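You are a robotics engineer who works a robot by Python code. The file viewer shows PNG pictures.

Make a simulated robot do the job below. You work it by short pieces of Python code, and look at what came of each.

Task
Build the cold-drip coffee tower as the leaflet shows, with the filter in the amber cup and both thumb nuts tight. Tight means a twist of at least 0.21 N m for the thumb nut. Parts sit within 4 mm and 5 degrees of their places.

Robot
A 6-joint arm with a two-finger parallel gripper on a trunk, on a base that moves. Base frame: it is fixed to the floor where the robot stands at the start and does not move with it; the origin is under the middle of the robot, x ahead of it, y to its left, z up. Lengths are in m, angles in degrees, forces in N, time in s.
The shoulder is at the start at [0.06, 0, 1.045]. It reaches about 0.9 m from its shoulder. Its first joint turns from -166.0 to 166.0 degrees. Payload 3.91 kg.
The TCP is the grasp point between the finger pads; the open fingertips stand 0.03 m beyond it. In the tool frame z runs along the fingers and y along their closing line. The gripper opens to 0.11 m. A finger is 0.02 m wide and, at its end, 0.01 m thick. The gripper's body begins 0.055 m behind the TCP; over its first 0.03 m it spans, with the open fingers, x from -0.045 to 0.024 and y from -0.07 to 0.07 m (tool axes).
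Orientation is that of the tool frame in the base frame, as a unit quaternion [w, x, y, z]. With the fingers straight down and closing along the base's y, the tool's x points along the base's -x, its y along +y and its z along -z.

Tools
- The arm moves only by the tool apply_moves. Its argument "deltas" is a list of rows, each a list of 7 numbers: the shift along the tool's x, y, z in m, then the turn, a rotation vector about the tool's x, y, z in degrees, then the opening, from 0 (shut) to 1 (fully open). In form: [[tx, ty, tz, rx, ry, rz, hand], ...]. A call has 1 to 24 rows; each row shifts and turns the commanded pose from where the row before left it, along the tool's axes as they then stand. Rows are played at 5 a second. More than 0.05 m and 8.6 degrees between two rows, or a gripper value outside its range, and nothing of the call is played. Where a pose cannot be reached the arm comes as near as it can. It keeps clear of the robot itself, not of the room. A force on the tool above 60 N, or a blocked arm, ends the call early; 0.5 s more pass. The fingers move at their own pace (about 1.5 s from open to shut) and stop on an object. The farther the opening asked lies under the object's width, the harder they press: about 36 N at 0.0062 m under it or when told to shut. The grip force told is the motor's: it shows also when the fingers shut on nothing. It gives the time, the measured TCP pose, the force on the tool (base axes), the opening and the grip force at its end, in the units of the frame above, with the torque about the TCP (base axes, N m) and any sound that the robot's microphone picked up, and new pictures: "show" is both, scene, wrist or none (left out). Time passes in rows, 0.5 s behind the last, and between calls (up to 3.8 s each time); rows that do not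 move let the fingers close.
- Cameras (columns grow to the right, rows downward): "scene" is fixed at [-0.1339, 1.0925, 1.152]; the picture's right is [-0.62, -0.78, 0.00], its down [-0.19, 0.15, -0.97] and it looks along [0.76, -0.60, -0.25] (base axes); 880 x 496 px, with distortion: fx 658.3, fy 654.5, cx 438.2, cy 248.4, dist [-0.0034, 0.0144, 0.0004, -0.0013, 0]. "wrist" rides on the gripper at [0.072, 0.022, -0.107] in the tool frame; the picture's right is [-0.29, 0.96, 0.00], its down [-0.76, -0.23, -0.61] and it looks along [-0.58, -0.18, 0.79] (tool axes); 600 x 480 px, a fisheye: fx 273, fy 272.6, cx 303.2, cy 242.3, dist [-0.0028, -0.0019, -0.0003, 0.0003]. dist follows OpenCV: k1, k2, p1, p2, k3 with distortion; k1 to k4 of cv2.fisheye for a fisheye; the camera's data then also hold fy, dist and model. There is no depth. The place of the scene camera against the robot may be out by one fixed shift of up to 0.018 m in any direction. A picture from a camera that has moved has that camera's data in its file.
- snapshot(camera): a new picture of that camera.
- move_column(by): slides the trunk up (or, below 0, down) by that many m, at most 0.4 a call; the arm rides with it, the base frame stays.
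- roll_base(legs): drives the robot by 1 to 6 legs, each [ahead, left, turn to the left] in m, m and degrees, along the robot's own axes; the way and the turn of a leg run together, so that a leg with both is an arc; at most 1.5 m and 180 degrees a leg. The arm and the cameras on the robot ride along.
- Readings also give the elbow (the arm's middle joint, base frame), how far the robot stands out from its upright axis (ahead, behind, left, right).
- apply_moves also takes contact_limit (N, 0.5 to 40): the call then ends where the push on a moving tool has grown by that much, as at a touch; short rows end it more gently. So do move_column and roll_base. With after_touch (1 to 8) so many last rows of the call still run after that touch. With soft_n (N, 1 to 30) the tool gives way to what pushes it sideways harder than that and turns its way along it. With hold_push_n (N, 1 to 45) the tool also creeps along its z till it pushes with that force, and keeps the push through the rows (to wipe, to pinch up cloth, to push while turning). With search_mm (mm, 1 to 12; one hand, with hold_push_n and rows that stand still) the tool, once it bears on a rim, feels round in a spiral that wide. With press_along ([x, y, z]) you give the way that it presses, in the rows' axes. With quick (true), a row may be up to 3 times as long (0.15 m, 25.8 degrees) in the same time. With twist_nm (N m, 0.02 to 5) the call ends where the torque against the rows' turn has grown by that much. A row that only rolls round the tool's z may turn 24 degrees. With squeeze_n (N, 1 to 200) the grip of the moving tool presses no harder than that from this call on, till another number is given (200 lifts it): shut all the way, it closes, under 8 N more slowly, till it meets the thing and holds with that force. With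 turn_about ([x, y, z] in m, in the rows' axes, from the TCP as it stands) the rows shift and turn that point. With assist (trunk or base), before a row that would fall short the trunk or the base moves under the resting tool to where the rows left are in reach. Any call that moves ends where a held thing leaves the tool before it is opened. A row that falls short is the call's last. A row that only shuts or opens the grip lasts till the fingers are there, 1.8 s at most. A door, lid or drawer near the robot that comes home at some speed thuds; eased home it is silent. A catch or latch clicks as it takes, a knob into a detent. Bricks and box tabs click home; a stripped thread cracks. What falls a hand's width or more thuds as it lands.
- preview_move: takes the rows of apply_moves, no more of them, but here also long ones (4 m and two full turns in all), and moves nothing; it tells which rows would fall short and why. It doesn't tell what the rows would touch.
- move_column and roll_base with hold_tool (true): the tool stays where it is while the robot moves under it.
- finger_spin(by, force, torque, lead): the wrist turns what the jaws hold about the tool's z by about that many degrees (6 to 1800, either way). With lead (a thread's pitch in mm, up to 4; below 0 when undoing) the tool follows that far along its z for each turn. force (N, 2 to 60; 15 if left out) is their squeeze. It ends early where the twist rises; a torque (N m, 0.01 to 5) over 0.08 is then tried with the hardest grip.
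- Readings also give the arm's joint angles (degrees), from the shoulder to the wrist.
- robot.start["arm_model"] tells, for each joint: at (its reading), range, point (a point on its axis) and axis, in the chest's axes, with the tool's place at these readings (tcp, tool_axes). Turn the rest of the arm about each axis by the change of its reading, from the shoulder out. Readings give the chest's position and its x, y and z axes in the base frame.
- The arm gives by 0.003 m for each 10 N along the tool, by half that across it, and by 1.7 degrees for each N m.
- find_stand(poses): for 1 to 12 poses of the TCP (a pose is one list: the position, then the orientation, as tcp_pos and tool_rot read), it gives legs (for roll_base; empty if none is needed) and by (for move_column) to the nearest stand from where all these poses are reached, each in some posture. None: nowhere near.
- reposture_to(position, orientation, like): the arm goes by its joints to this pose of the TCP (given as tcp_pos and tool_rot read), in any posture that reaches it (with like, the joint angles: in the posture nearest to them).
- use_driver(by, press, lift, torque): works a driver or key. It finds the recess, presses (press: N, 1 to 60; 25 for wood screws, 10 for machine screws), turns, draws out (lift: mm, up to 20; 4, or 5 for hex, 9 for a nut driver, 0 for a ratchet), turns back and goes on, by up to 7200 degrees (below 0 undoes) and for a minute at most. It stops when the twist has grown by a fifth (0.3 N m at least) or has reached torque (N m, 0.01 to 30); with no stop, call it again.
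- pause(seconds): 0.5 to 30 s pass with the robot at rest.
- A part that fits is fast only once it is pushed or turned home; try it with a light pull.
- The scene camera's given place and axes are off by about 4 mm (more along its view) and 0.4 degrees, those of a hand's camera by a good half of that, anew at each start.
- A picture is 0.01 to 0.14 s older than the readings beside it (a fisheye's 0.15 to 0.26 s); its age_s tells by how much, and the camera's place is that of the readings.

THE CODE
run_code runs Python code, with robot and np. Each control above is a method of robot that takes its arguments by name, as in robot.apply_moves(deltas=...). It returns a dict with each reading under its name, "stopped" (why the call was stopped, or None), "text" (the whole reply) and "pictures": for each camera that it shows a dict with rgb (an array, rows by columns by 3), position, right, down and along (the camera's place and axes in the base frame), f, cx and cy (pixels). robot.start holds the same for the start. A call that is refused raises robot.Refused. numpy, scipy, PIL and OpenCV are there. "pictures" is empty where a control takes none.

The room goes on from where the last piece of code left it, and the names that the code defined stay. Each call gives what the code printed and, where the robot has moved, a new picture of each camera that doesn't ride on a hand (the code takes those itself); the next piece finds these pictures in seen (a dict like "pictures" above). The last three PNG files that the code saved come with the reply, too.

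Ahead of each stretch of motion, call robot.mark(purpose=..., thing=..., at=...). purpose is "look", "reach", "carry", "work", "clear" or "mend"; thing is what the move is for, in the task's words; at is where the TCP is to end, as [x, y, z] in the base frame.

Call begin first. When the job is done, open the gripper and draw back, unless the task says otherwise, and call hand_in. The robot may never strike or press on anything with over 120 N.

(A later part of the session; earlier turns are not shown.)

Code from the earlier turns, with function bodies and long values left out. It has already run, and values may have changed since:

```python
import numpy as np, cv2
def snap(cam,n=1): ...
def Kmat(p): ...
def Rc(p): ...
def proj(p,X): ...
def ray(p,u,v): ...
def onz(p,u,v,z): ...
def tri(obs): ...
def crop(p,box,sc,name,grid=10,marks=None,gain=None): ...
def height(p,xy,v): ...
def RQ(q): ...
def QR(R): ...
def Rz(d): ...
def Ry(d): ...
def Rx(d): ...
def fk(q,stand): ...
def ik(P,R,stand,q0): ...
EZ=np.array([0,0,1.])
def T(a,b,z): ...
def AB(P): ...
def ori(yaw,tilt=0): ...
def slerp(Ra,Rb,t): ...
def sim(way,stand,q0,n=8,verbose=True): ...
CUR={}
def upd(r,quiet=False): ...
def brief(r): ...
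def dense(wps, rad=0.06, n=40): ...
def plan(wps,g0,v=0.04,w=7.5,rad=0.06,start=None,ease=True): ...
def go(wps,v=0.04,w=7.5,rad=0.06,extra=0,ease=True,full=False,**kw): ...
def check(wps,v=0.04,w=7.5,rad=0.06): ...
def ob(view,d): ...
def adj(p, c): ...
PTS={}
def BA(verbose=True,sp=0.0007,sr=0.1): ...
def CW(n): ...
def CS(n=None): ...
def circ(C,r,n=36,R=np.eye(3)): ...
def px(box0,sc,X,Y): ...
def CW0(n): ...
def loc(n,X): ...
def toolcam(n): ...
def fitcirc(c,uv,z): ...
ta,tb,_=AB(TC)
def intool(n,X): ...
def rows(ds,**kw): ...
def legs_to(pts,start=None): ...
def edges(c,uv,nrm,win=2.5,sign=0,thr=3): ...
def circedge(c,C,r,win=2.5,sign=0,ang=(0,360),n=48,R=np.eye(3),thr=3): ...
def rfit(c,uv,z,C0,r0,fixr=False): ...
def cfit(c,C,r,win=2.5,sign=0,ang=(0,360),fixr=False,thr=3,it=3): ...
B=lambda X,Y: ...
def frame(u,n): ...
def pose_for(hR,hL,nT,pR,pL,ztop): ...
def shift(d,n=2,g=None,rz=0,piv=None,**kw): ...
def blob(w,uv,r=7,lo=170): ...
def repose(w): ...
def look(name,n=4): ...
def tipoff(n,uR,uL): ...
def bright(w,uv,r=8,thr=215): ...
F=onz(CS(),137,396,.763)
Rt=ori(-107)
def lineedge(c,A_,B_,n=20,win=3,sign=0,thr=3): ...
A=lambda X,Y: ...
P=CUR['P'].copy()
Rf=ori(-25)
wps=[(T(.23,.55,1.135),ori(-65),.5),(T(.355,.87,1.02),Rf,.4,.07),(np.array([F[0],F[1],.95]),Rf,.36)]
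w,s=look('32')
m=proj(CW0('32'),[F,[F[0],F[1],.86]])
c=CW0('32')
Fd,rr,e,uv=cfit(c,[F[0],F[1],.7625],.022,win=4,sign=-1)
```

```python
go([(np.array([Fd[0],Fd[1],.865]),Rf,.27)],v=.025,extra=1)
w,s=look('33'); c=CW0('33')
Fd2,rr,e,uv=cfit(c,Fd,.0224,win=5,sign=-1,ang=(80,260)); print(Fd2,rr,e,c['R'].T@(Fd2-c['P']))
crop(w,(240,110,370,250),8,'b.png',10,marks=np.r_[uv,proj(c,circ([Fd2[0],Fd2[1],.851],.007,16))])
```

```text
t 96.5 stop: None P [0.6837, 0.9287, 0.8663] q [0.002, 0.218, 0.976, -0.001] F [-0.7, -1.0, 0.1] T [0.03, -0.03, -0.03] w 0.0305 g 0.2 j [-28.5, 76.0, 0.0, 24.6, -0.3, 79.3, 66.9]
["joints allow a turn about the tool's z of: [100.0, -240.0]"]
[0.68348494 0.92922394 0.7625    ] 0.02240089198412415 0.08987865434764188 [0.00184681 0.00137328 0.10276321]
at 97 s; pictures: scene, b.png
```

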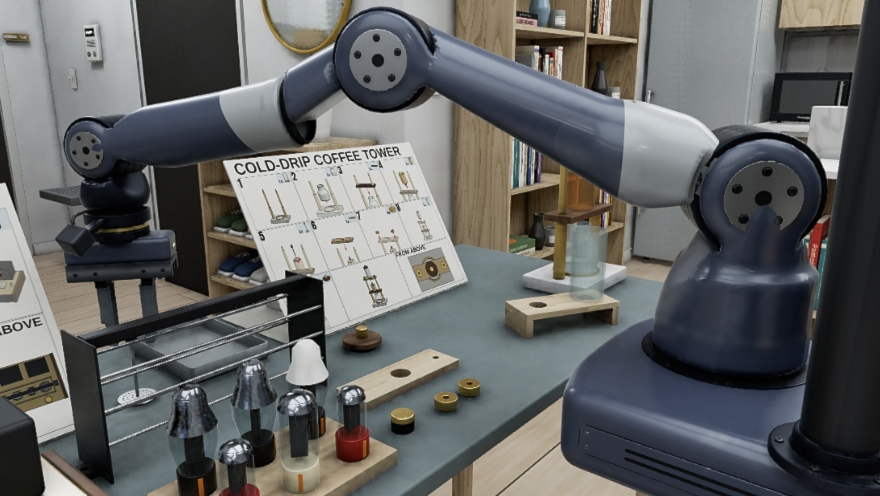

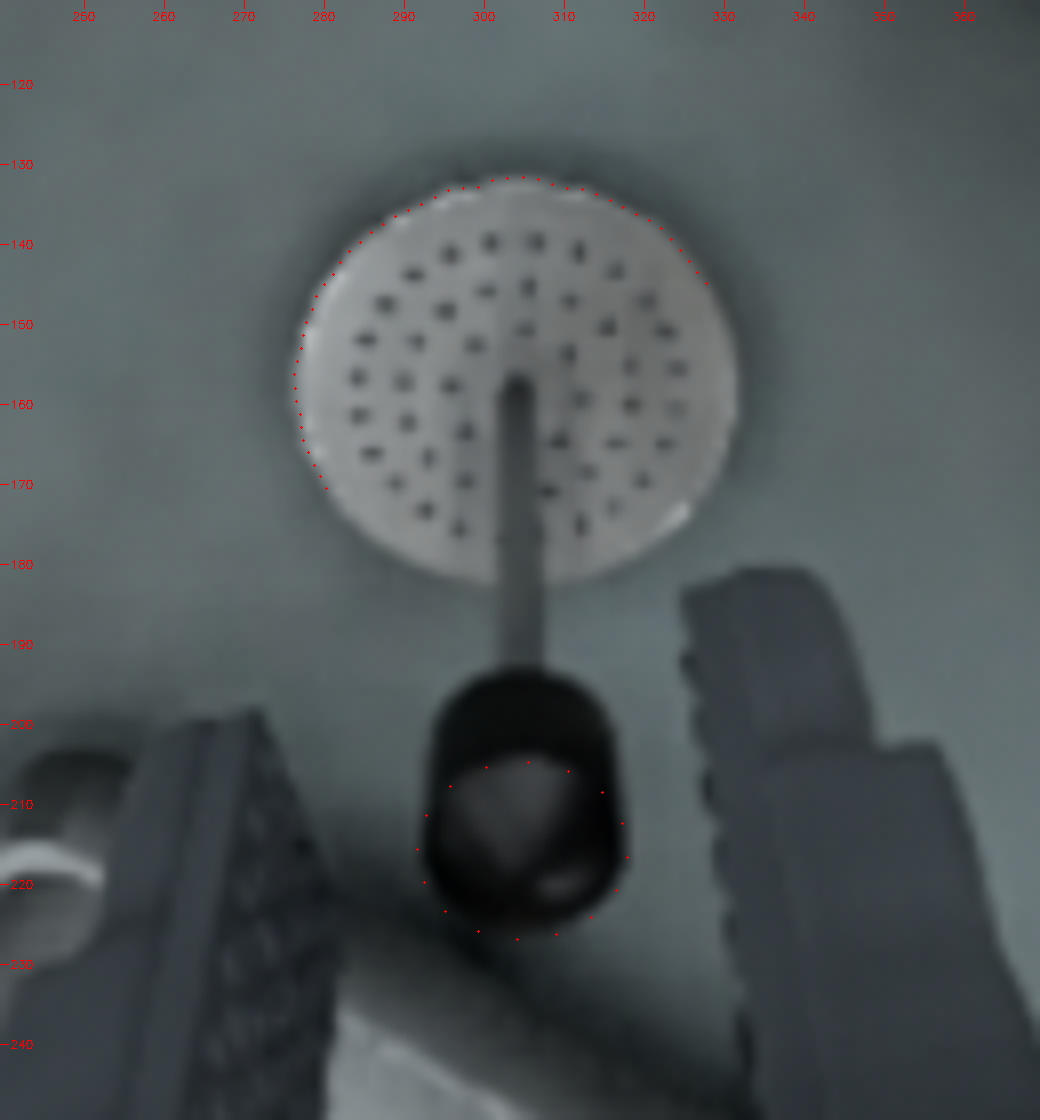

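```python
rows([[.001,.0015,0,0,0,0,.2],[0,0,0,0,0,0,0]],squeeze_n=18)
w,s=look('34'); c=CW0('34')
Fd2,rr,e,uv34=cfit(c,Fd2,.0224,win=5,sign=-1,ang=(60,280)); fT=c['R'].T@(Fd2-c['P']); print(Fd2,rr,e,fT)
crop(w,(240,110,370,250),8,'a.png',10,marks=uv34)
```

```text
t 98.2 stop: None P [0.6829, 0.9301, 0.8649] q [0.004, 0.218, 0.976, 0.0] F [-0.6, -0.1, 0.5] T [0.0, 0.02, -0.01] w 0.013 g 17.0 j [-28.6, 75.9, 0.0, 24.6, -0.3, 79.1, 67.0]
["joints allow a turn about the tool's z of: [100.0, -240.0]"]
[0.68207074 0.92888116 0.7625    ] 0.02242690859041242 0.11127946718105311 [ 0.00110775 -0.00097042  0.10320912]
at 98 s; pictures: scene, a.png
```

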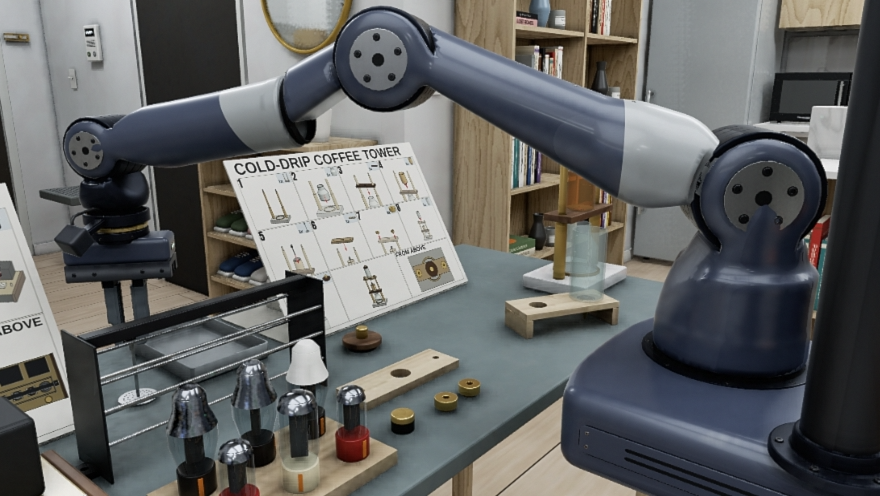

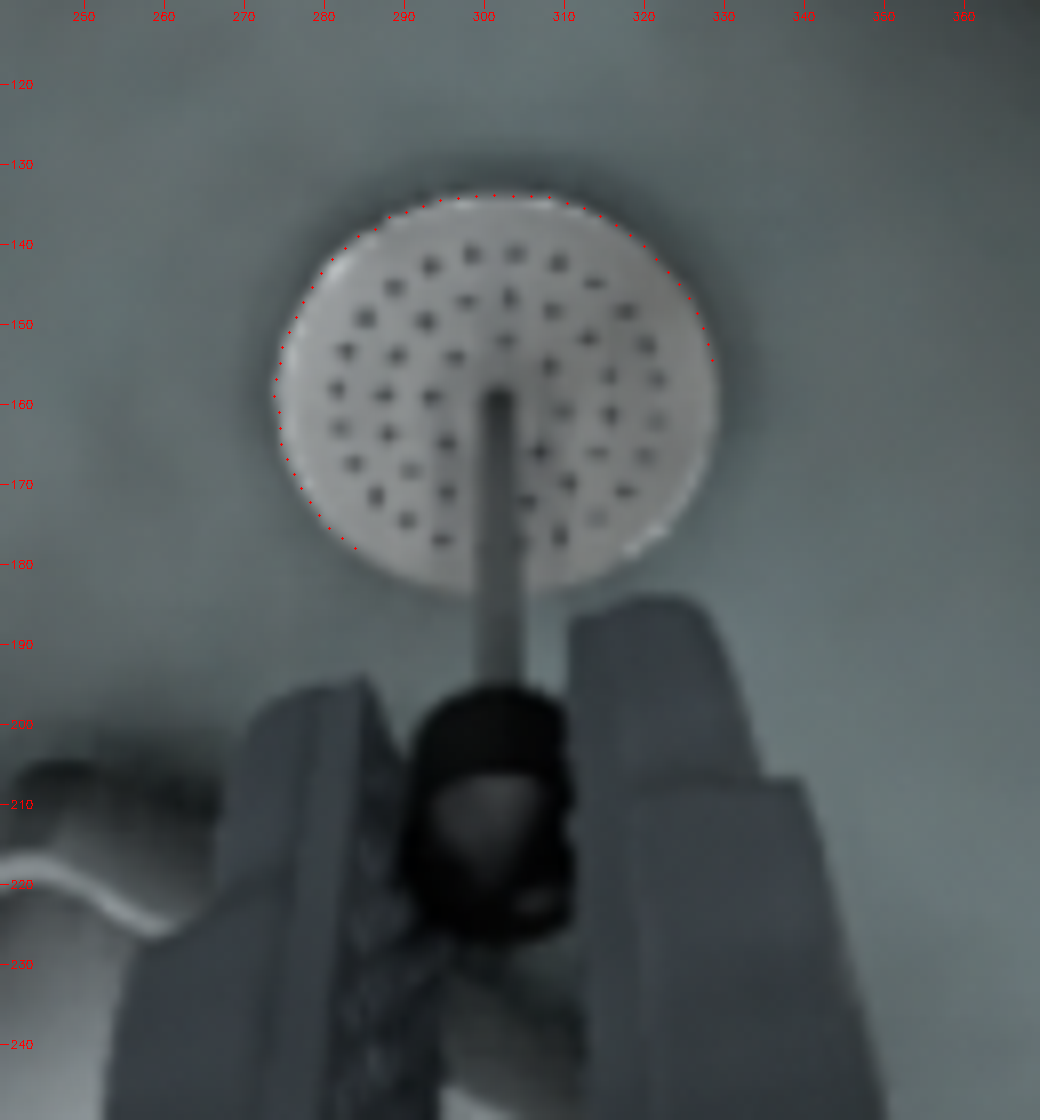

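```python
P=CUR['P'].copy(); Rt=ori(-100)
wps=[(P+[0,0,.05],Rf,0,.03),(T(.35,.79,1.06),ori(-35),0,.06),(T(.13,.45,1.11),ori(-70),0,.15),(T(ta-.095,tb+.06,1.105),Rt,0,.06),(T(ta-.05,tb,1.105),Rt,0)]
poses,qs=check(wps,v=.047); print(np.round([AB(p) for p,R,g in poses],3).tolist()); print(min(np.linalg.norm((p-PTS['tL'])[:2]) for p,R,g in poses))
```

```text
rows 23 err 0.0 qmin [-29.  13.  24.  -0.  78.  59.] qmax [53. 76. 89. -0. 92. 71.] step [ 7.  7. 10.  0.  3.  2.]
every row is in reach
[[0.374, 0.901, 0.866], [0.374, 0.901, 0.881], [0.374, 0.897, 0.911], [0.369, 0.874, 0.95], [0.363, 0.847, 0.986], [0.356, 0.819, 1.022], [0.343, 0.785, 1.051], [0.323, 0.748, 1.066], [0.298, 0.709, 1.072], [0.273, 0.671, 1.077], [0.248, 0.633, 1.083], [0.224, 0.595, 1.089], [0.199, 0.556, 1.094], [0.177, 0.516, 1.099], [0.157, 0.475, 1.103], [0.14, 0.432, 1.106], [0.127, 0.389, 1.107], [0.118, 0.344, 1.108], [0.111, 0.298, 1.107], [0.106, 0.253, 1.106], [0.104, 0.207, 1.105], [0.116, 0.163, 1.105], [0.134, 0.138, 1.105], [0.143, 0.126, 1.105]]
0.08079372920276354
at 98 s; pictures: scene
```

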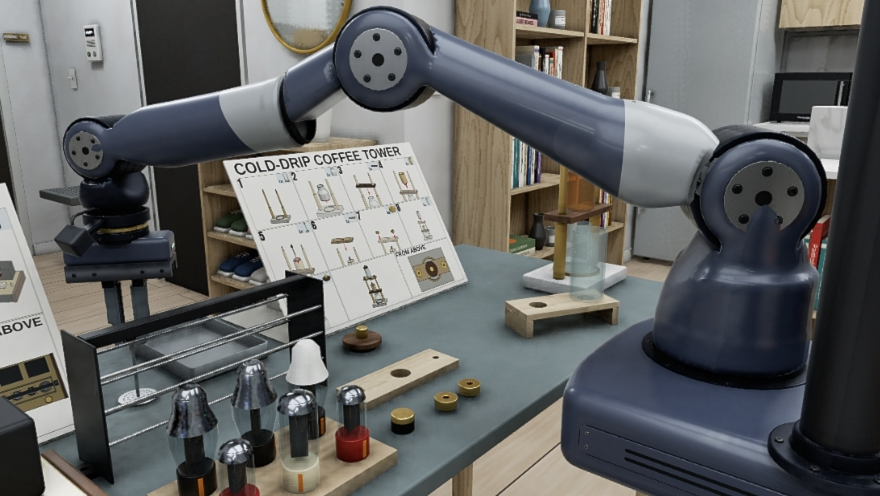

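```python
robot.mark(purpose='carry',thing='filter',at=[0.667,0.135,1.018])
go(wps,v=.047,extra=1)
w,s=look('35'); c=CW0('35'); m=proj(c,circ([.6665,.135,.980],.0268,24))
crop(w,(230,40,430,250),5,'b.png',10,marks=np.r_[m,uv34]); crop(s,(540,60,660,230),6,'c.png',10)
```

```text
t 104.1 stop: None P [0.6256, 0.1242, 1.1025] q [-0.004, 0.764, 0.645, -0.002] F [0.4, -0.6, 0.0] T [-0.02, 0.02, 0.01] w 0.0129 g 16.8 j [51.8, 44.9, 0.0, 42.9, -0.1, 92.6, 61.0]
["joints allow a turn about the tool's z of: [110.0, -230.0]"]
at 104 s; pictures: scene, b.png, c.png
```

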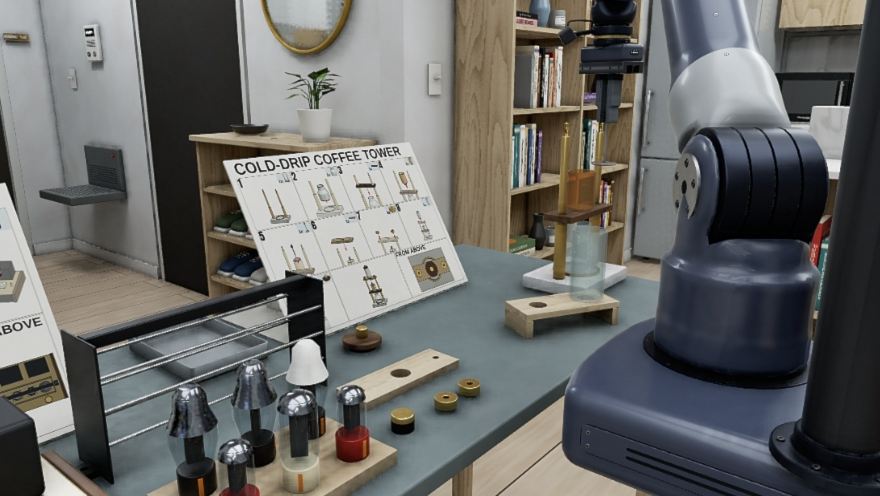

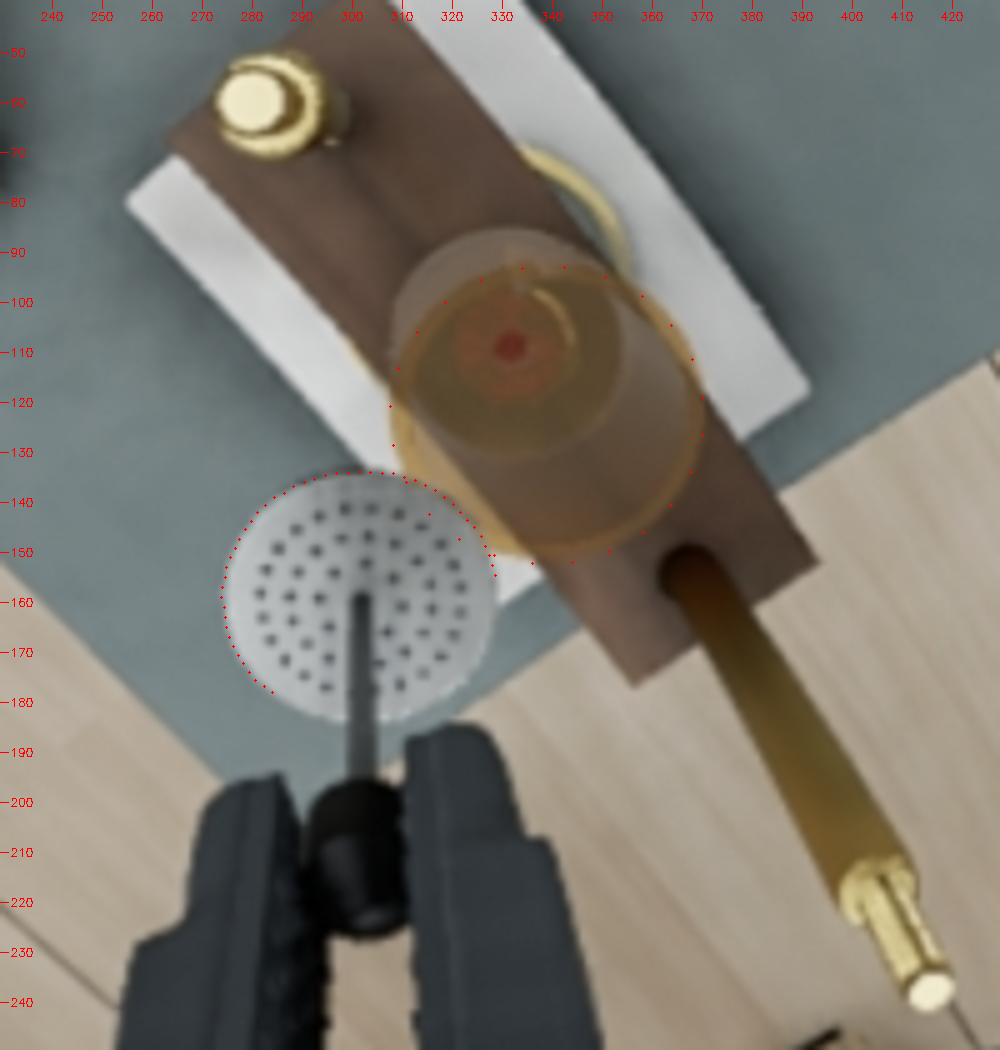

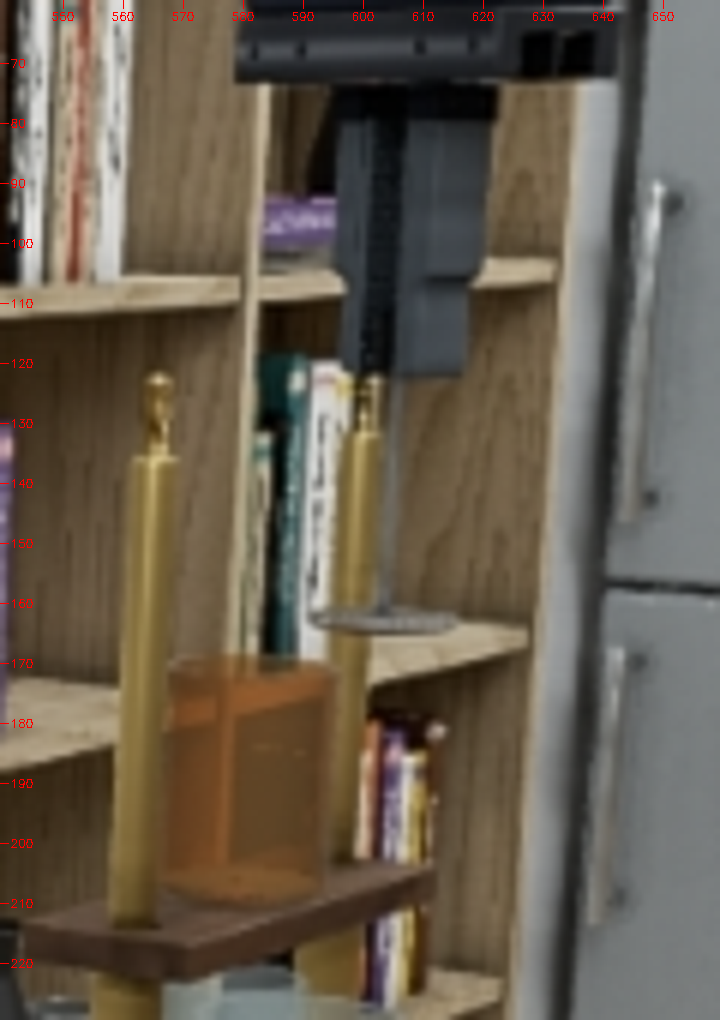

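```python
Cc,rr,e,uv=cfit(c,[.6665,.135,.980],.0268,win=2,fixr=True); print(Cc,rr,e)
A=lambda X,Y:px((230,40),5,X,Y)
uL=bright(w,A(250,101),r=9,thr=170); uR=bright(w,A(931,990),r=7,thr=170); print(onz(c,*uL,1.0722),onz(c,*uR,1.0722))
ob('35',{'tL':uL,'tR':uR,'sL':A(274,105),'sR':A(878,892),'bNL':A(122,201),'bFR':A(812,391),'dNL':A(161,137),'dNR':A(635,689),'dFR':A(821,563),'cup':tuple(proj(c,Cc)[0])})
Pt=np.array([Cc[0],Cc[1],0])-Rt@np.r_[fT[:2],0]
go([(Pt+[0,0,1.103],Rt,0,.012),(Pt+[0,0,1.090],Rt,0)],v=.02,extra=1)
w,s=look('36'); c=CW0('36')
C2,rr,e,uv=cfit(c,Cc,.0268,win=3.5,fixr=True); print(C2,rr,e,len(uv),C2-(c['P']+c['R']@fT))
crop(w,(245,100,365,220),8,'b.png',10,marks=np.r_[uv,uv34]); crop(s,(540,100,640,230),7,'c.png',10)
```

```text
[0.66690586 0.1357962  0.98      ] 0.0268 0.14251028100784394
[0.65381181 0.20087144 1.0722    ] [0.68378533 0.06771041 1.0722    ]
t 105.4 stop: None P [0.6653, 0.1335, 1.091] q [0.0, 0.767, 0.641, 0.004] F [-0.2, -0.5, -0.3] T [0.0, -0.05, 0.02] w 0.0129 g 16.7 j [49.0, 49.7, 0.0, 36.3, 0.3, 94.0, 64.4]
["joints allow a turn about the tool's z of: [100.0, -230.0]"]
[0.66783505 0.13551505 0.98      ] 0.0268 0.2736511003156583 41 [ 0.00174857  0.00075128 -0.00798973]
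at 105 s; pictures: scene, b.png, c.png
```

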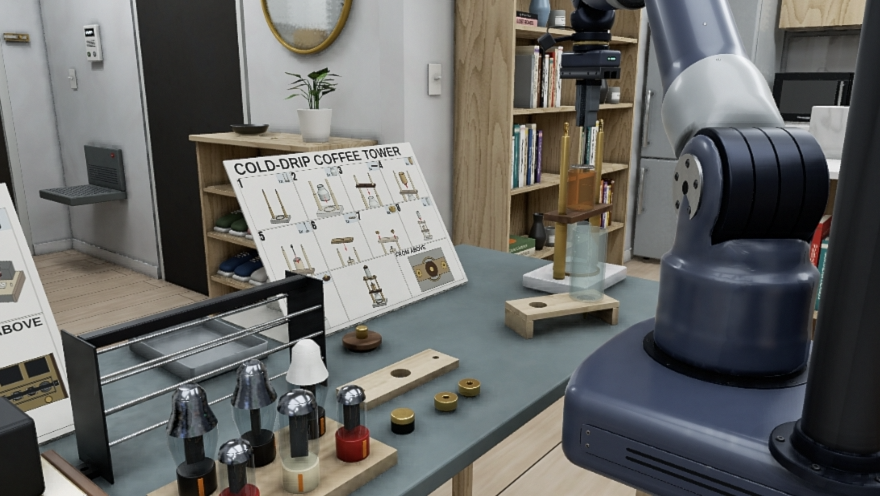

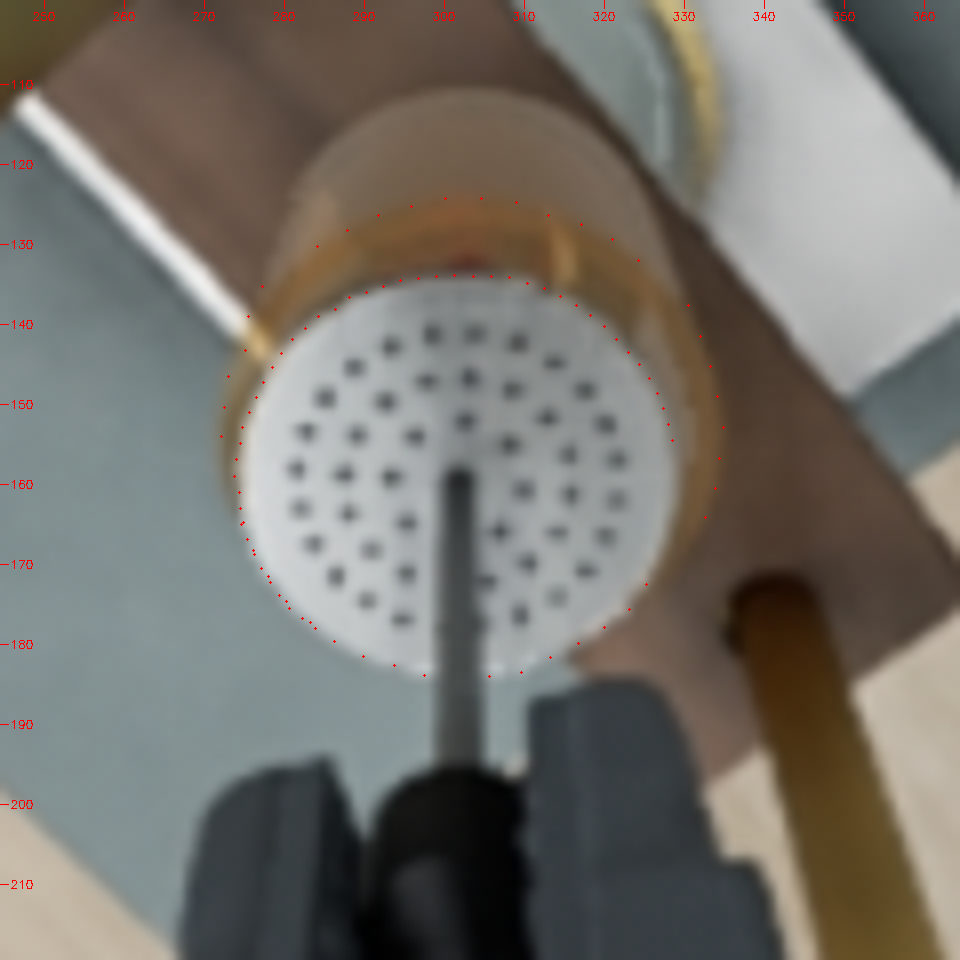

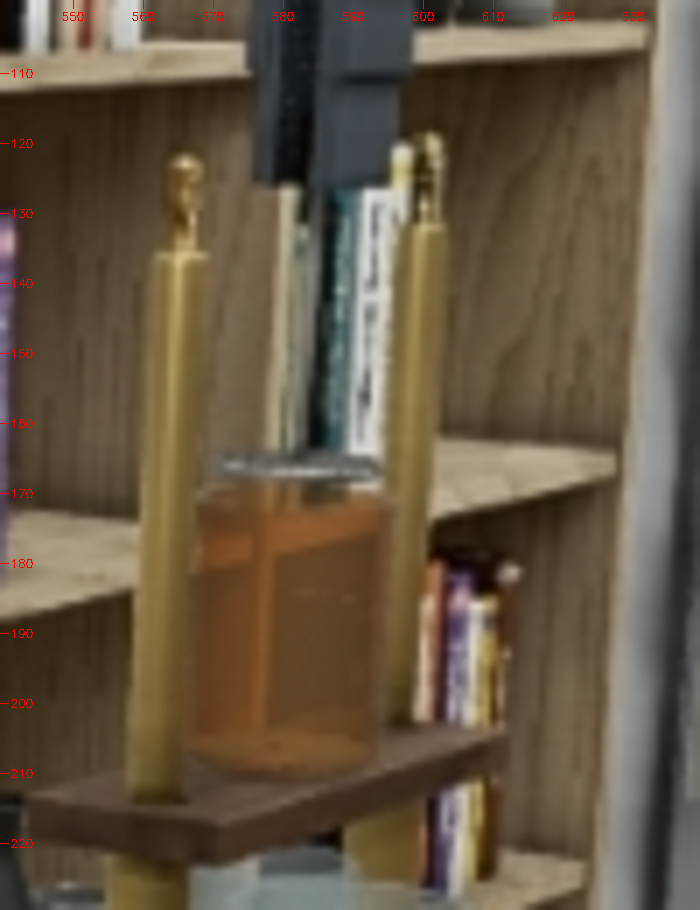

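```python
R=CUR['R']; dn=R.T@(-EZ); dd=R.T@np.array([.0014,.0006,0])
r=rows([[*(dd+dn*.001),0,0,0,0],[*(dn*.002),0,0,0,0],[*(dn*.003),0,0,0,0]]+[[*(dn*.005),0,0,0,0]]*12+[[*(dn*.0015),0,0,0,0]]*8,contact_limit=3)
w,s=look('37'); crop(w,(235,110,375,250),7,'b.png',10,marks=uv34); crop(s,(540,100,640,230),8,'c.png',10)
```

```text
t 110.3 stop: stopped in row 22: the force on the tool changed by as much as was asked; the commanded pose now lies on the row's line, as far along as the tool got P [0.6656, 0.1356, 1.0197] q [0.0, 0.767, 0.642, 0.004] F [-0.2, -0.6, 0.1] T [0.03, -0.02, 0.0] w 0.0129 g 17.1 j [48.8, 51.4, 0.0, 45.5, 0.3, 83.0, 64.5]
["joints allow a turn about the tool's z of: [100.0, -230.0]", "stopped in row 22: the force on the tool changed by as much as was asked; the commanded pose now lies on the row's line, as far along as the tool got"]
at 110 s; pictures: scene, b.png, c.png
```

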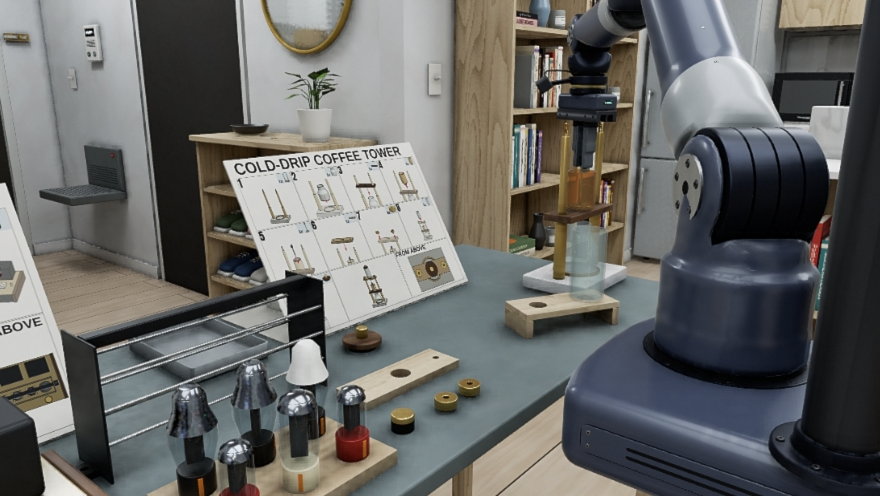

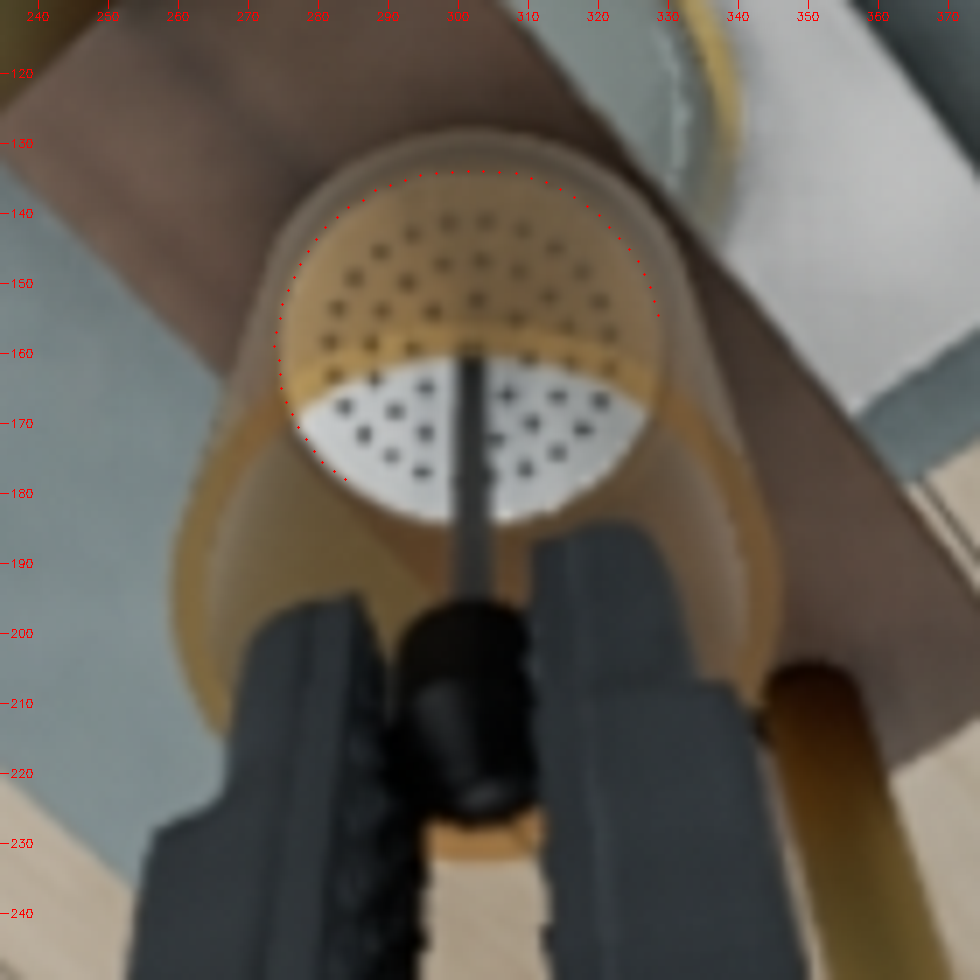

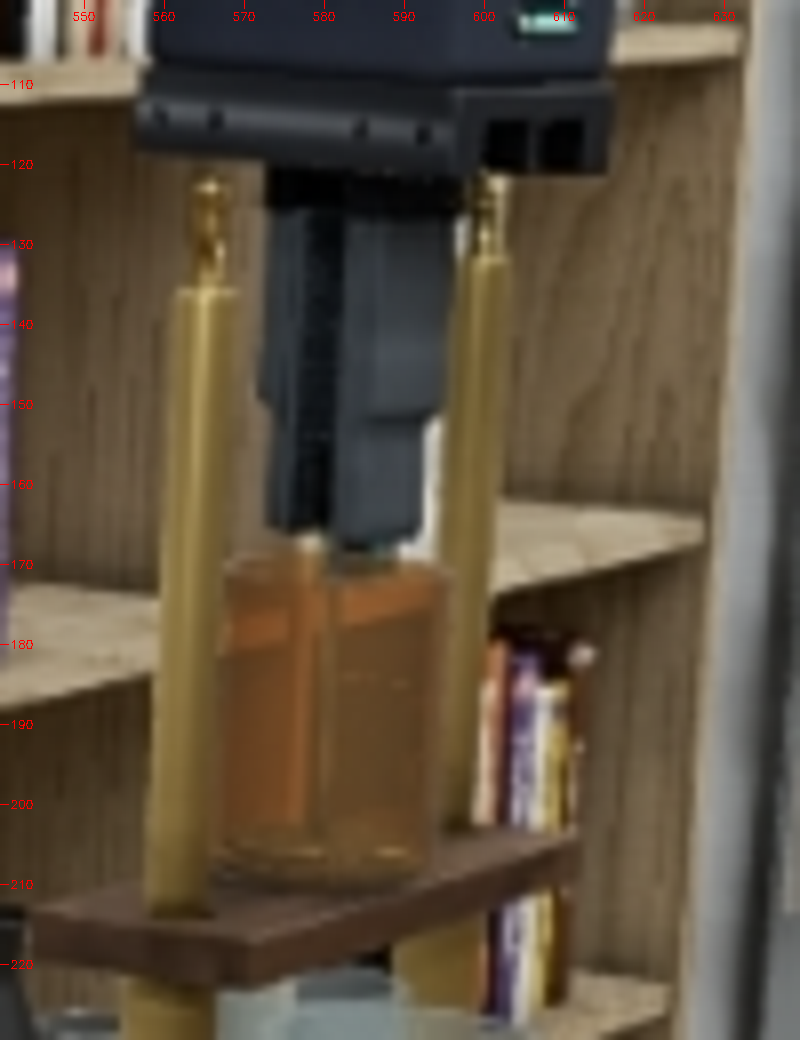

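```python
robot.mark(purpose='clear',thing='filter',at=[0.666,0.135,1.125])
rows([[0,0,0,0,0,0,.28]])
P=CUR['P'].copy()
go([(P+[0,0,.108],Rt,.3)],v=.035)
look('38')
LC=PTS['lC'].copy(); U=(PTS['l3']+PTS['l4']-PTS['l1']-PTS['l2']); U[2]=0; U/=np.linalg.norm(U); hd=np.degrees(np.arctan2(U[1],U[0])); Rg=ori(hd-180,40)
tip=LC-U*.04; tip[2]=.7605+.0064; Pg=tip-Rg[:,2]*.03; print(hd,Pg,AB(Pg))
wps=[(T(.16,.33,1.135),slerp(Rt,Rg,.3),.5),(T(.165,.56,.98),Rg,.7),(Pg+[0,0,.06]-U*.01,Rg,.7)]
poses,qs=check(wps,rad=.1); print(qs.round()); print(ik(Pg,Rg,CUR['stand'],qs[-1]))
```

```text
t 110.8 stop: None P [0.6656, 0.1357, 1.02] q [0.0, 0.767, 0.642, 0.003] F [-0.5, 1.0, -0.9] T [0.01, -0.01, 0.0] w 0.0309 g 0.0 j [48.8, 51.5, 0.0, 45.4, 0.3, 83.1, 64.5]
['mean force: [-0.24, 0.06, -0.53]', "joints allow a turn about the tool's z of: [100.0, -230.0]"]
t 112.6 stop: None P [0.6677, 0.137, 1.1286] q [0.003, 0.766, 0.643, -0.001] F [0.3, 0.0, 0.0] T [0.0, 0.02, -0.02] w 0.0325 g 0.0 j [48.5, 49.8, 0.0, 29.8, -0.2, 100.1, 64.5]
["joints allow a turn about the tool's z of: [100.0, -230.0]"]
99.88989542998968 [0.53589073 0.58770851 0.78988133] [0.15877538 0.59765279 0.78988133]
rows 18 err 0.0 qmin [18. 23. 29. -0. 54. 35.] qmax [ 48.  50. 104.  50. 100.  67.] step [2. 5. 8. 4. 5. 5.]
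every row is in reach
[[ 48.  50.  29.  -0. 100.  65.]
 [ 48.  48.  33.   0.  99.  65.]
 [ 47.  44.  39.   2.  98.  65.]
 [ 45.  39.  47.   3.  96.  66.]
 [ 44.  35.  55.   5.  94.  66.]
 [ 42.  31.  61.   8.  93.  67.]
 [ 40.  28.  67.  10.  91.  67.]
 [ 38.  25.  73.  13.  89.  67.]
 [ 36.  24.  78.  17.  87.  66.]
 [ 33.  23.  83.  20.  84.  65.]
 [ 31.  24.  87.  24.  81.  63.]
 [ 29.  25.  91.  28.  78.  60.]
 [ 26.  26.  95.  32.  75.  57.]
 [ 24.  29.  98.  36.  71.  53.]
 [ 22.  32. 101.  40.  67.  49.]
 [ 20.  37. 103.  44.  63.  45.]
 [ 19.  42. 104.  47.  58.  40.]
 [ 18.  45. 104.  49.  55.  37.]
 [ 18.  47. 104.  50.  54.  35.]]
(array([ 16.6928678 ,  56.38987351, 102.69976629,  56.50365068,
        48.52314445,  27.62885038]), np.float64(4.60051015250594e-13))
at 113 s; pictures: scene
```

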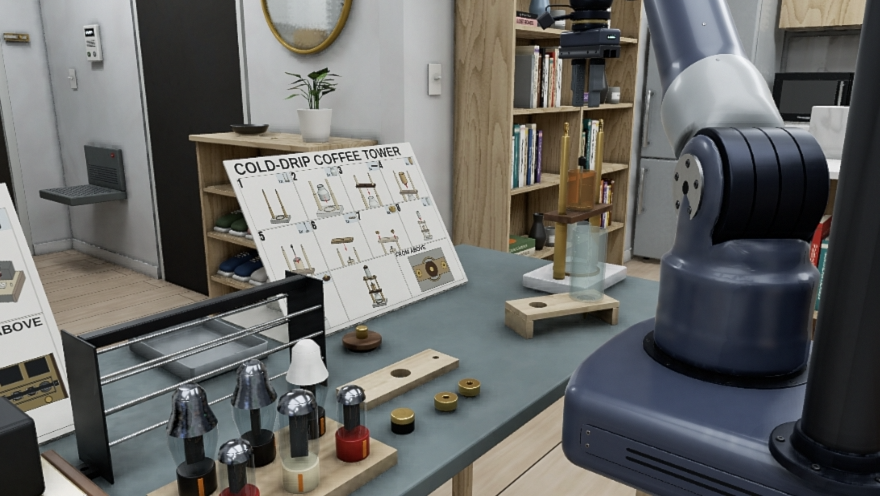

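```python
robot.mark(purpose='reach',thing='light shelf',at=Pg.round(3).tolist())
go(wps,rad=.1,extra=1)
w,s=look('39'); c=CW0('39'); o={}; E=[]
for k,r in(('lR',.0043),('lC',.0133),('lL',.0043)):
    X=PTS[k].copy() if k!='lL' else 2*PTS['lC']-PTS['lR']
    C,rr,e,uv=cfit(c,[X[0],X[1],.7712],r,win=4,sign=1); print(k,C.round(4),round(rr,4),round(e,2),len(uv)); o[k]=C; E.append(uv)
crop(w,(170,0,450,300),4,'a.png',10,marks=np.vstack(E))
```

```text
t 117.6 stop: None P [0.5388, 0.5776, 0.8474] q [-0.265, 0.604, 0.719, 0.221] F [-0.4, 0.4, -0.2] T [-0.01, 0.0, -0.02] w 0.0771 g 0.0 j [18.5, 47.3, 0.0, 104.1, 50.6, 53.9, 34.8]
["joints allow a turn about the tool's z of: [130.0, -200.0]"]
lR [0.5384 0.5802 0.7712] 0.0044 0.07 48
lC [0.5273 0.6466 0.7712] 0.0132 0.1 48
lL [0.5159 0.713  0.7712] 0.0044 0.03 48
at 118 s; pictures: scene, a.png
```

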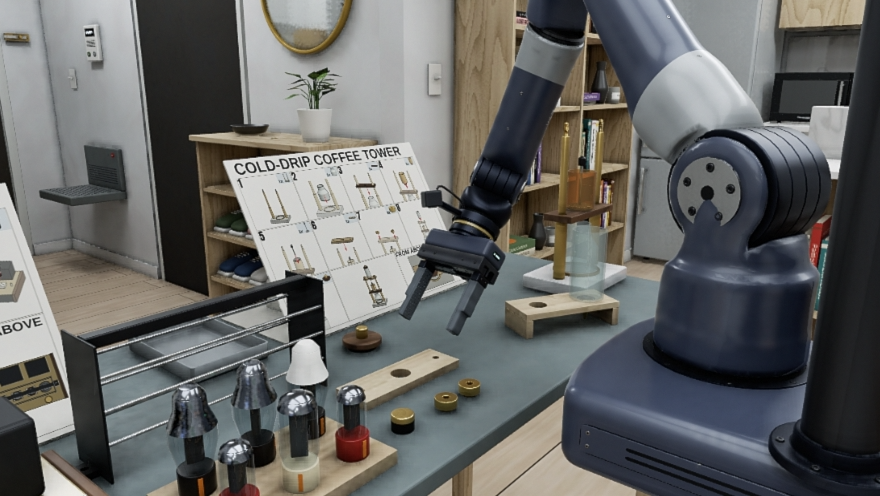

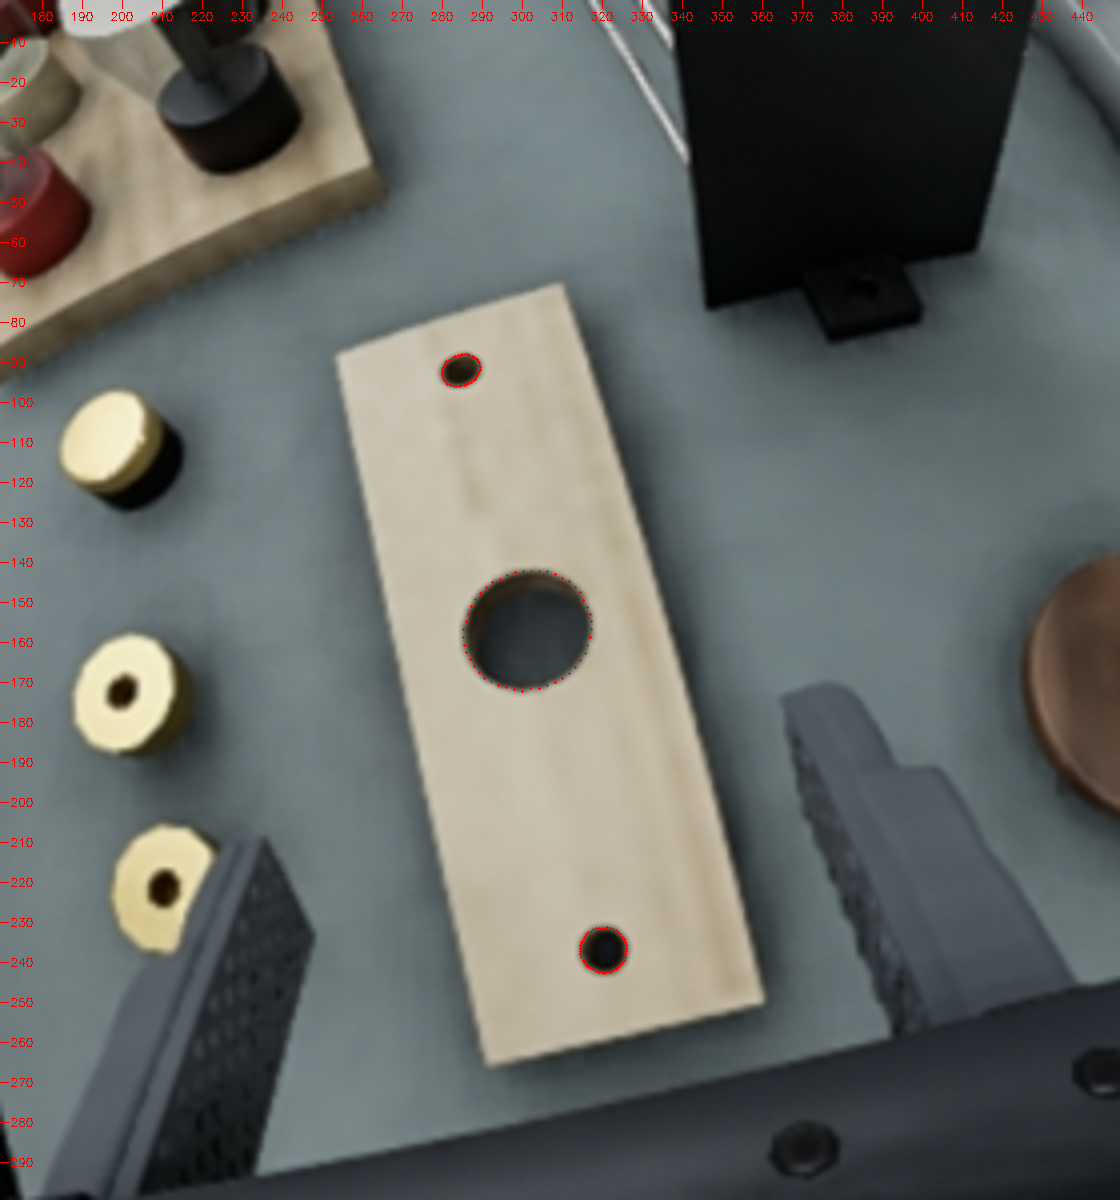

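```python
LC=o['lC']; U=o['lL']-o['lR']; U/=np.linalg.norm(U); hd=np.degrees(np.arctan2(U[1],U[0])); Rg=ori(hd-180,40)
tip=LC-U*.04; tip[2]=.7603+.0064; Pg=tip-Rg[:,2]*.03+Rg[:,1]*.0006
go([(Pg+[0,0,.010],Rg,.64)],v=.025)
d=Rg.T@(-EZ*.010)
r=rows([[*(d/4),0,0,0,.64]]*4,contact_limit=3)
w,s=look('40'); c=CW0('40'); print(CUR['P'],Pg)
for k,r in(('lR',.0044),('lC',.0133),('lL',.0044)):
    C,rr,e,uv=cfit(c,o[k],r,win=5,sign=1); print(k,C.round(4),round(rr,4),round(e,2),len(uv),(c['R'].T@(C-c['P'])).round(4))
crop(w,(170,0,450,300),4,'a.png',10); crop(s,(380,290,500,410),8,'b.png',10)
```

```text
t 119.4 stop: None P [0.5343, 0.5883, 0.7991] q [-0.261, 0.606, 0.718, 0.221] F [-0.1, 0.0, 0.6] T [0.02, -0.02, 0.02] w 0.0703 g 0.0 j [16.8, 54.7, 0.0, 103.6, 56.2, 48.8, 28.4]
["joints allow a turn about the tool's z of: [140.0, -200.0]"]
t 120.6 stop: None P [0.5361, 0.5888, 0.7909] q [-0.26, 0.607, 0.717, 0.222] F [0.6, 0.3, -0.4] T [-0.02, 0.01, 0.02] w 0.0703 g 0.0 j [16.7, 56.2, 0.0, 103.0, 57.0, 48.3, 27.4]
["joints allow a turn about the tool's z of: [140.0, -200.0]"]
[0.53597566 0.58910271 0.78954126] [0.53777758 0.58821786 0.78968133]
lR [0.537  0.5814 0.7712] 0.0046 0.04 48 [-0.0177 -0.0003  0.0091]
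lC [0.5259 0.6467 0.7712] 0.0131 0.07 48 [ 0.0331 -0.0004  0.0516]
lL [0.5149 0.712  0.7712] 0.0044 0.03 48 [ 0.0838 -0.0005  0.0941]
at 121 s; pictures: scene, a.png, b.png
```

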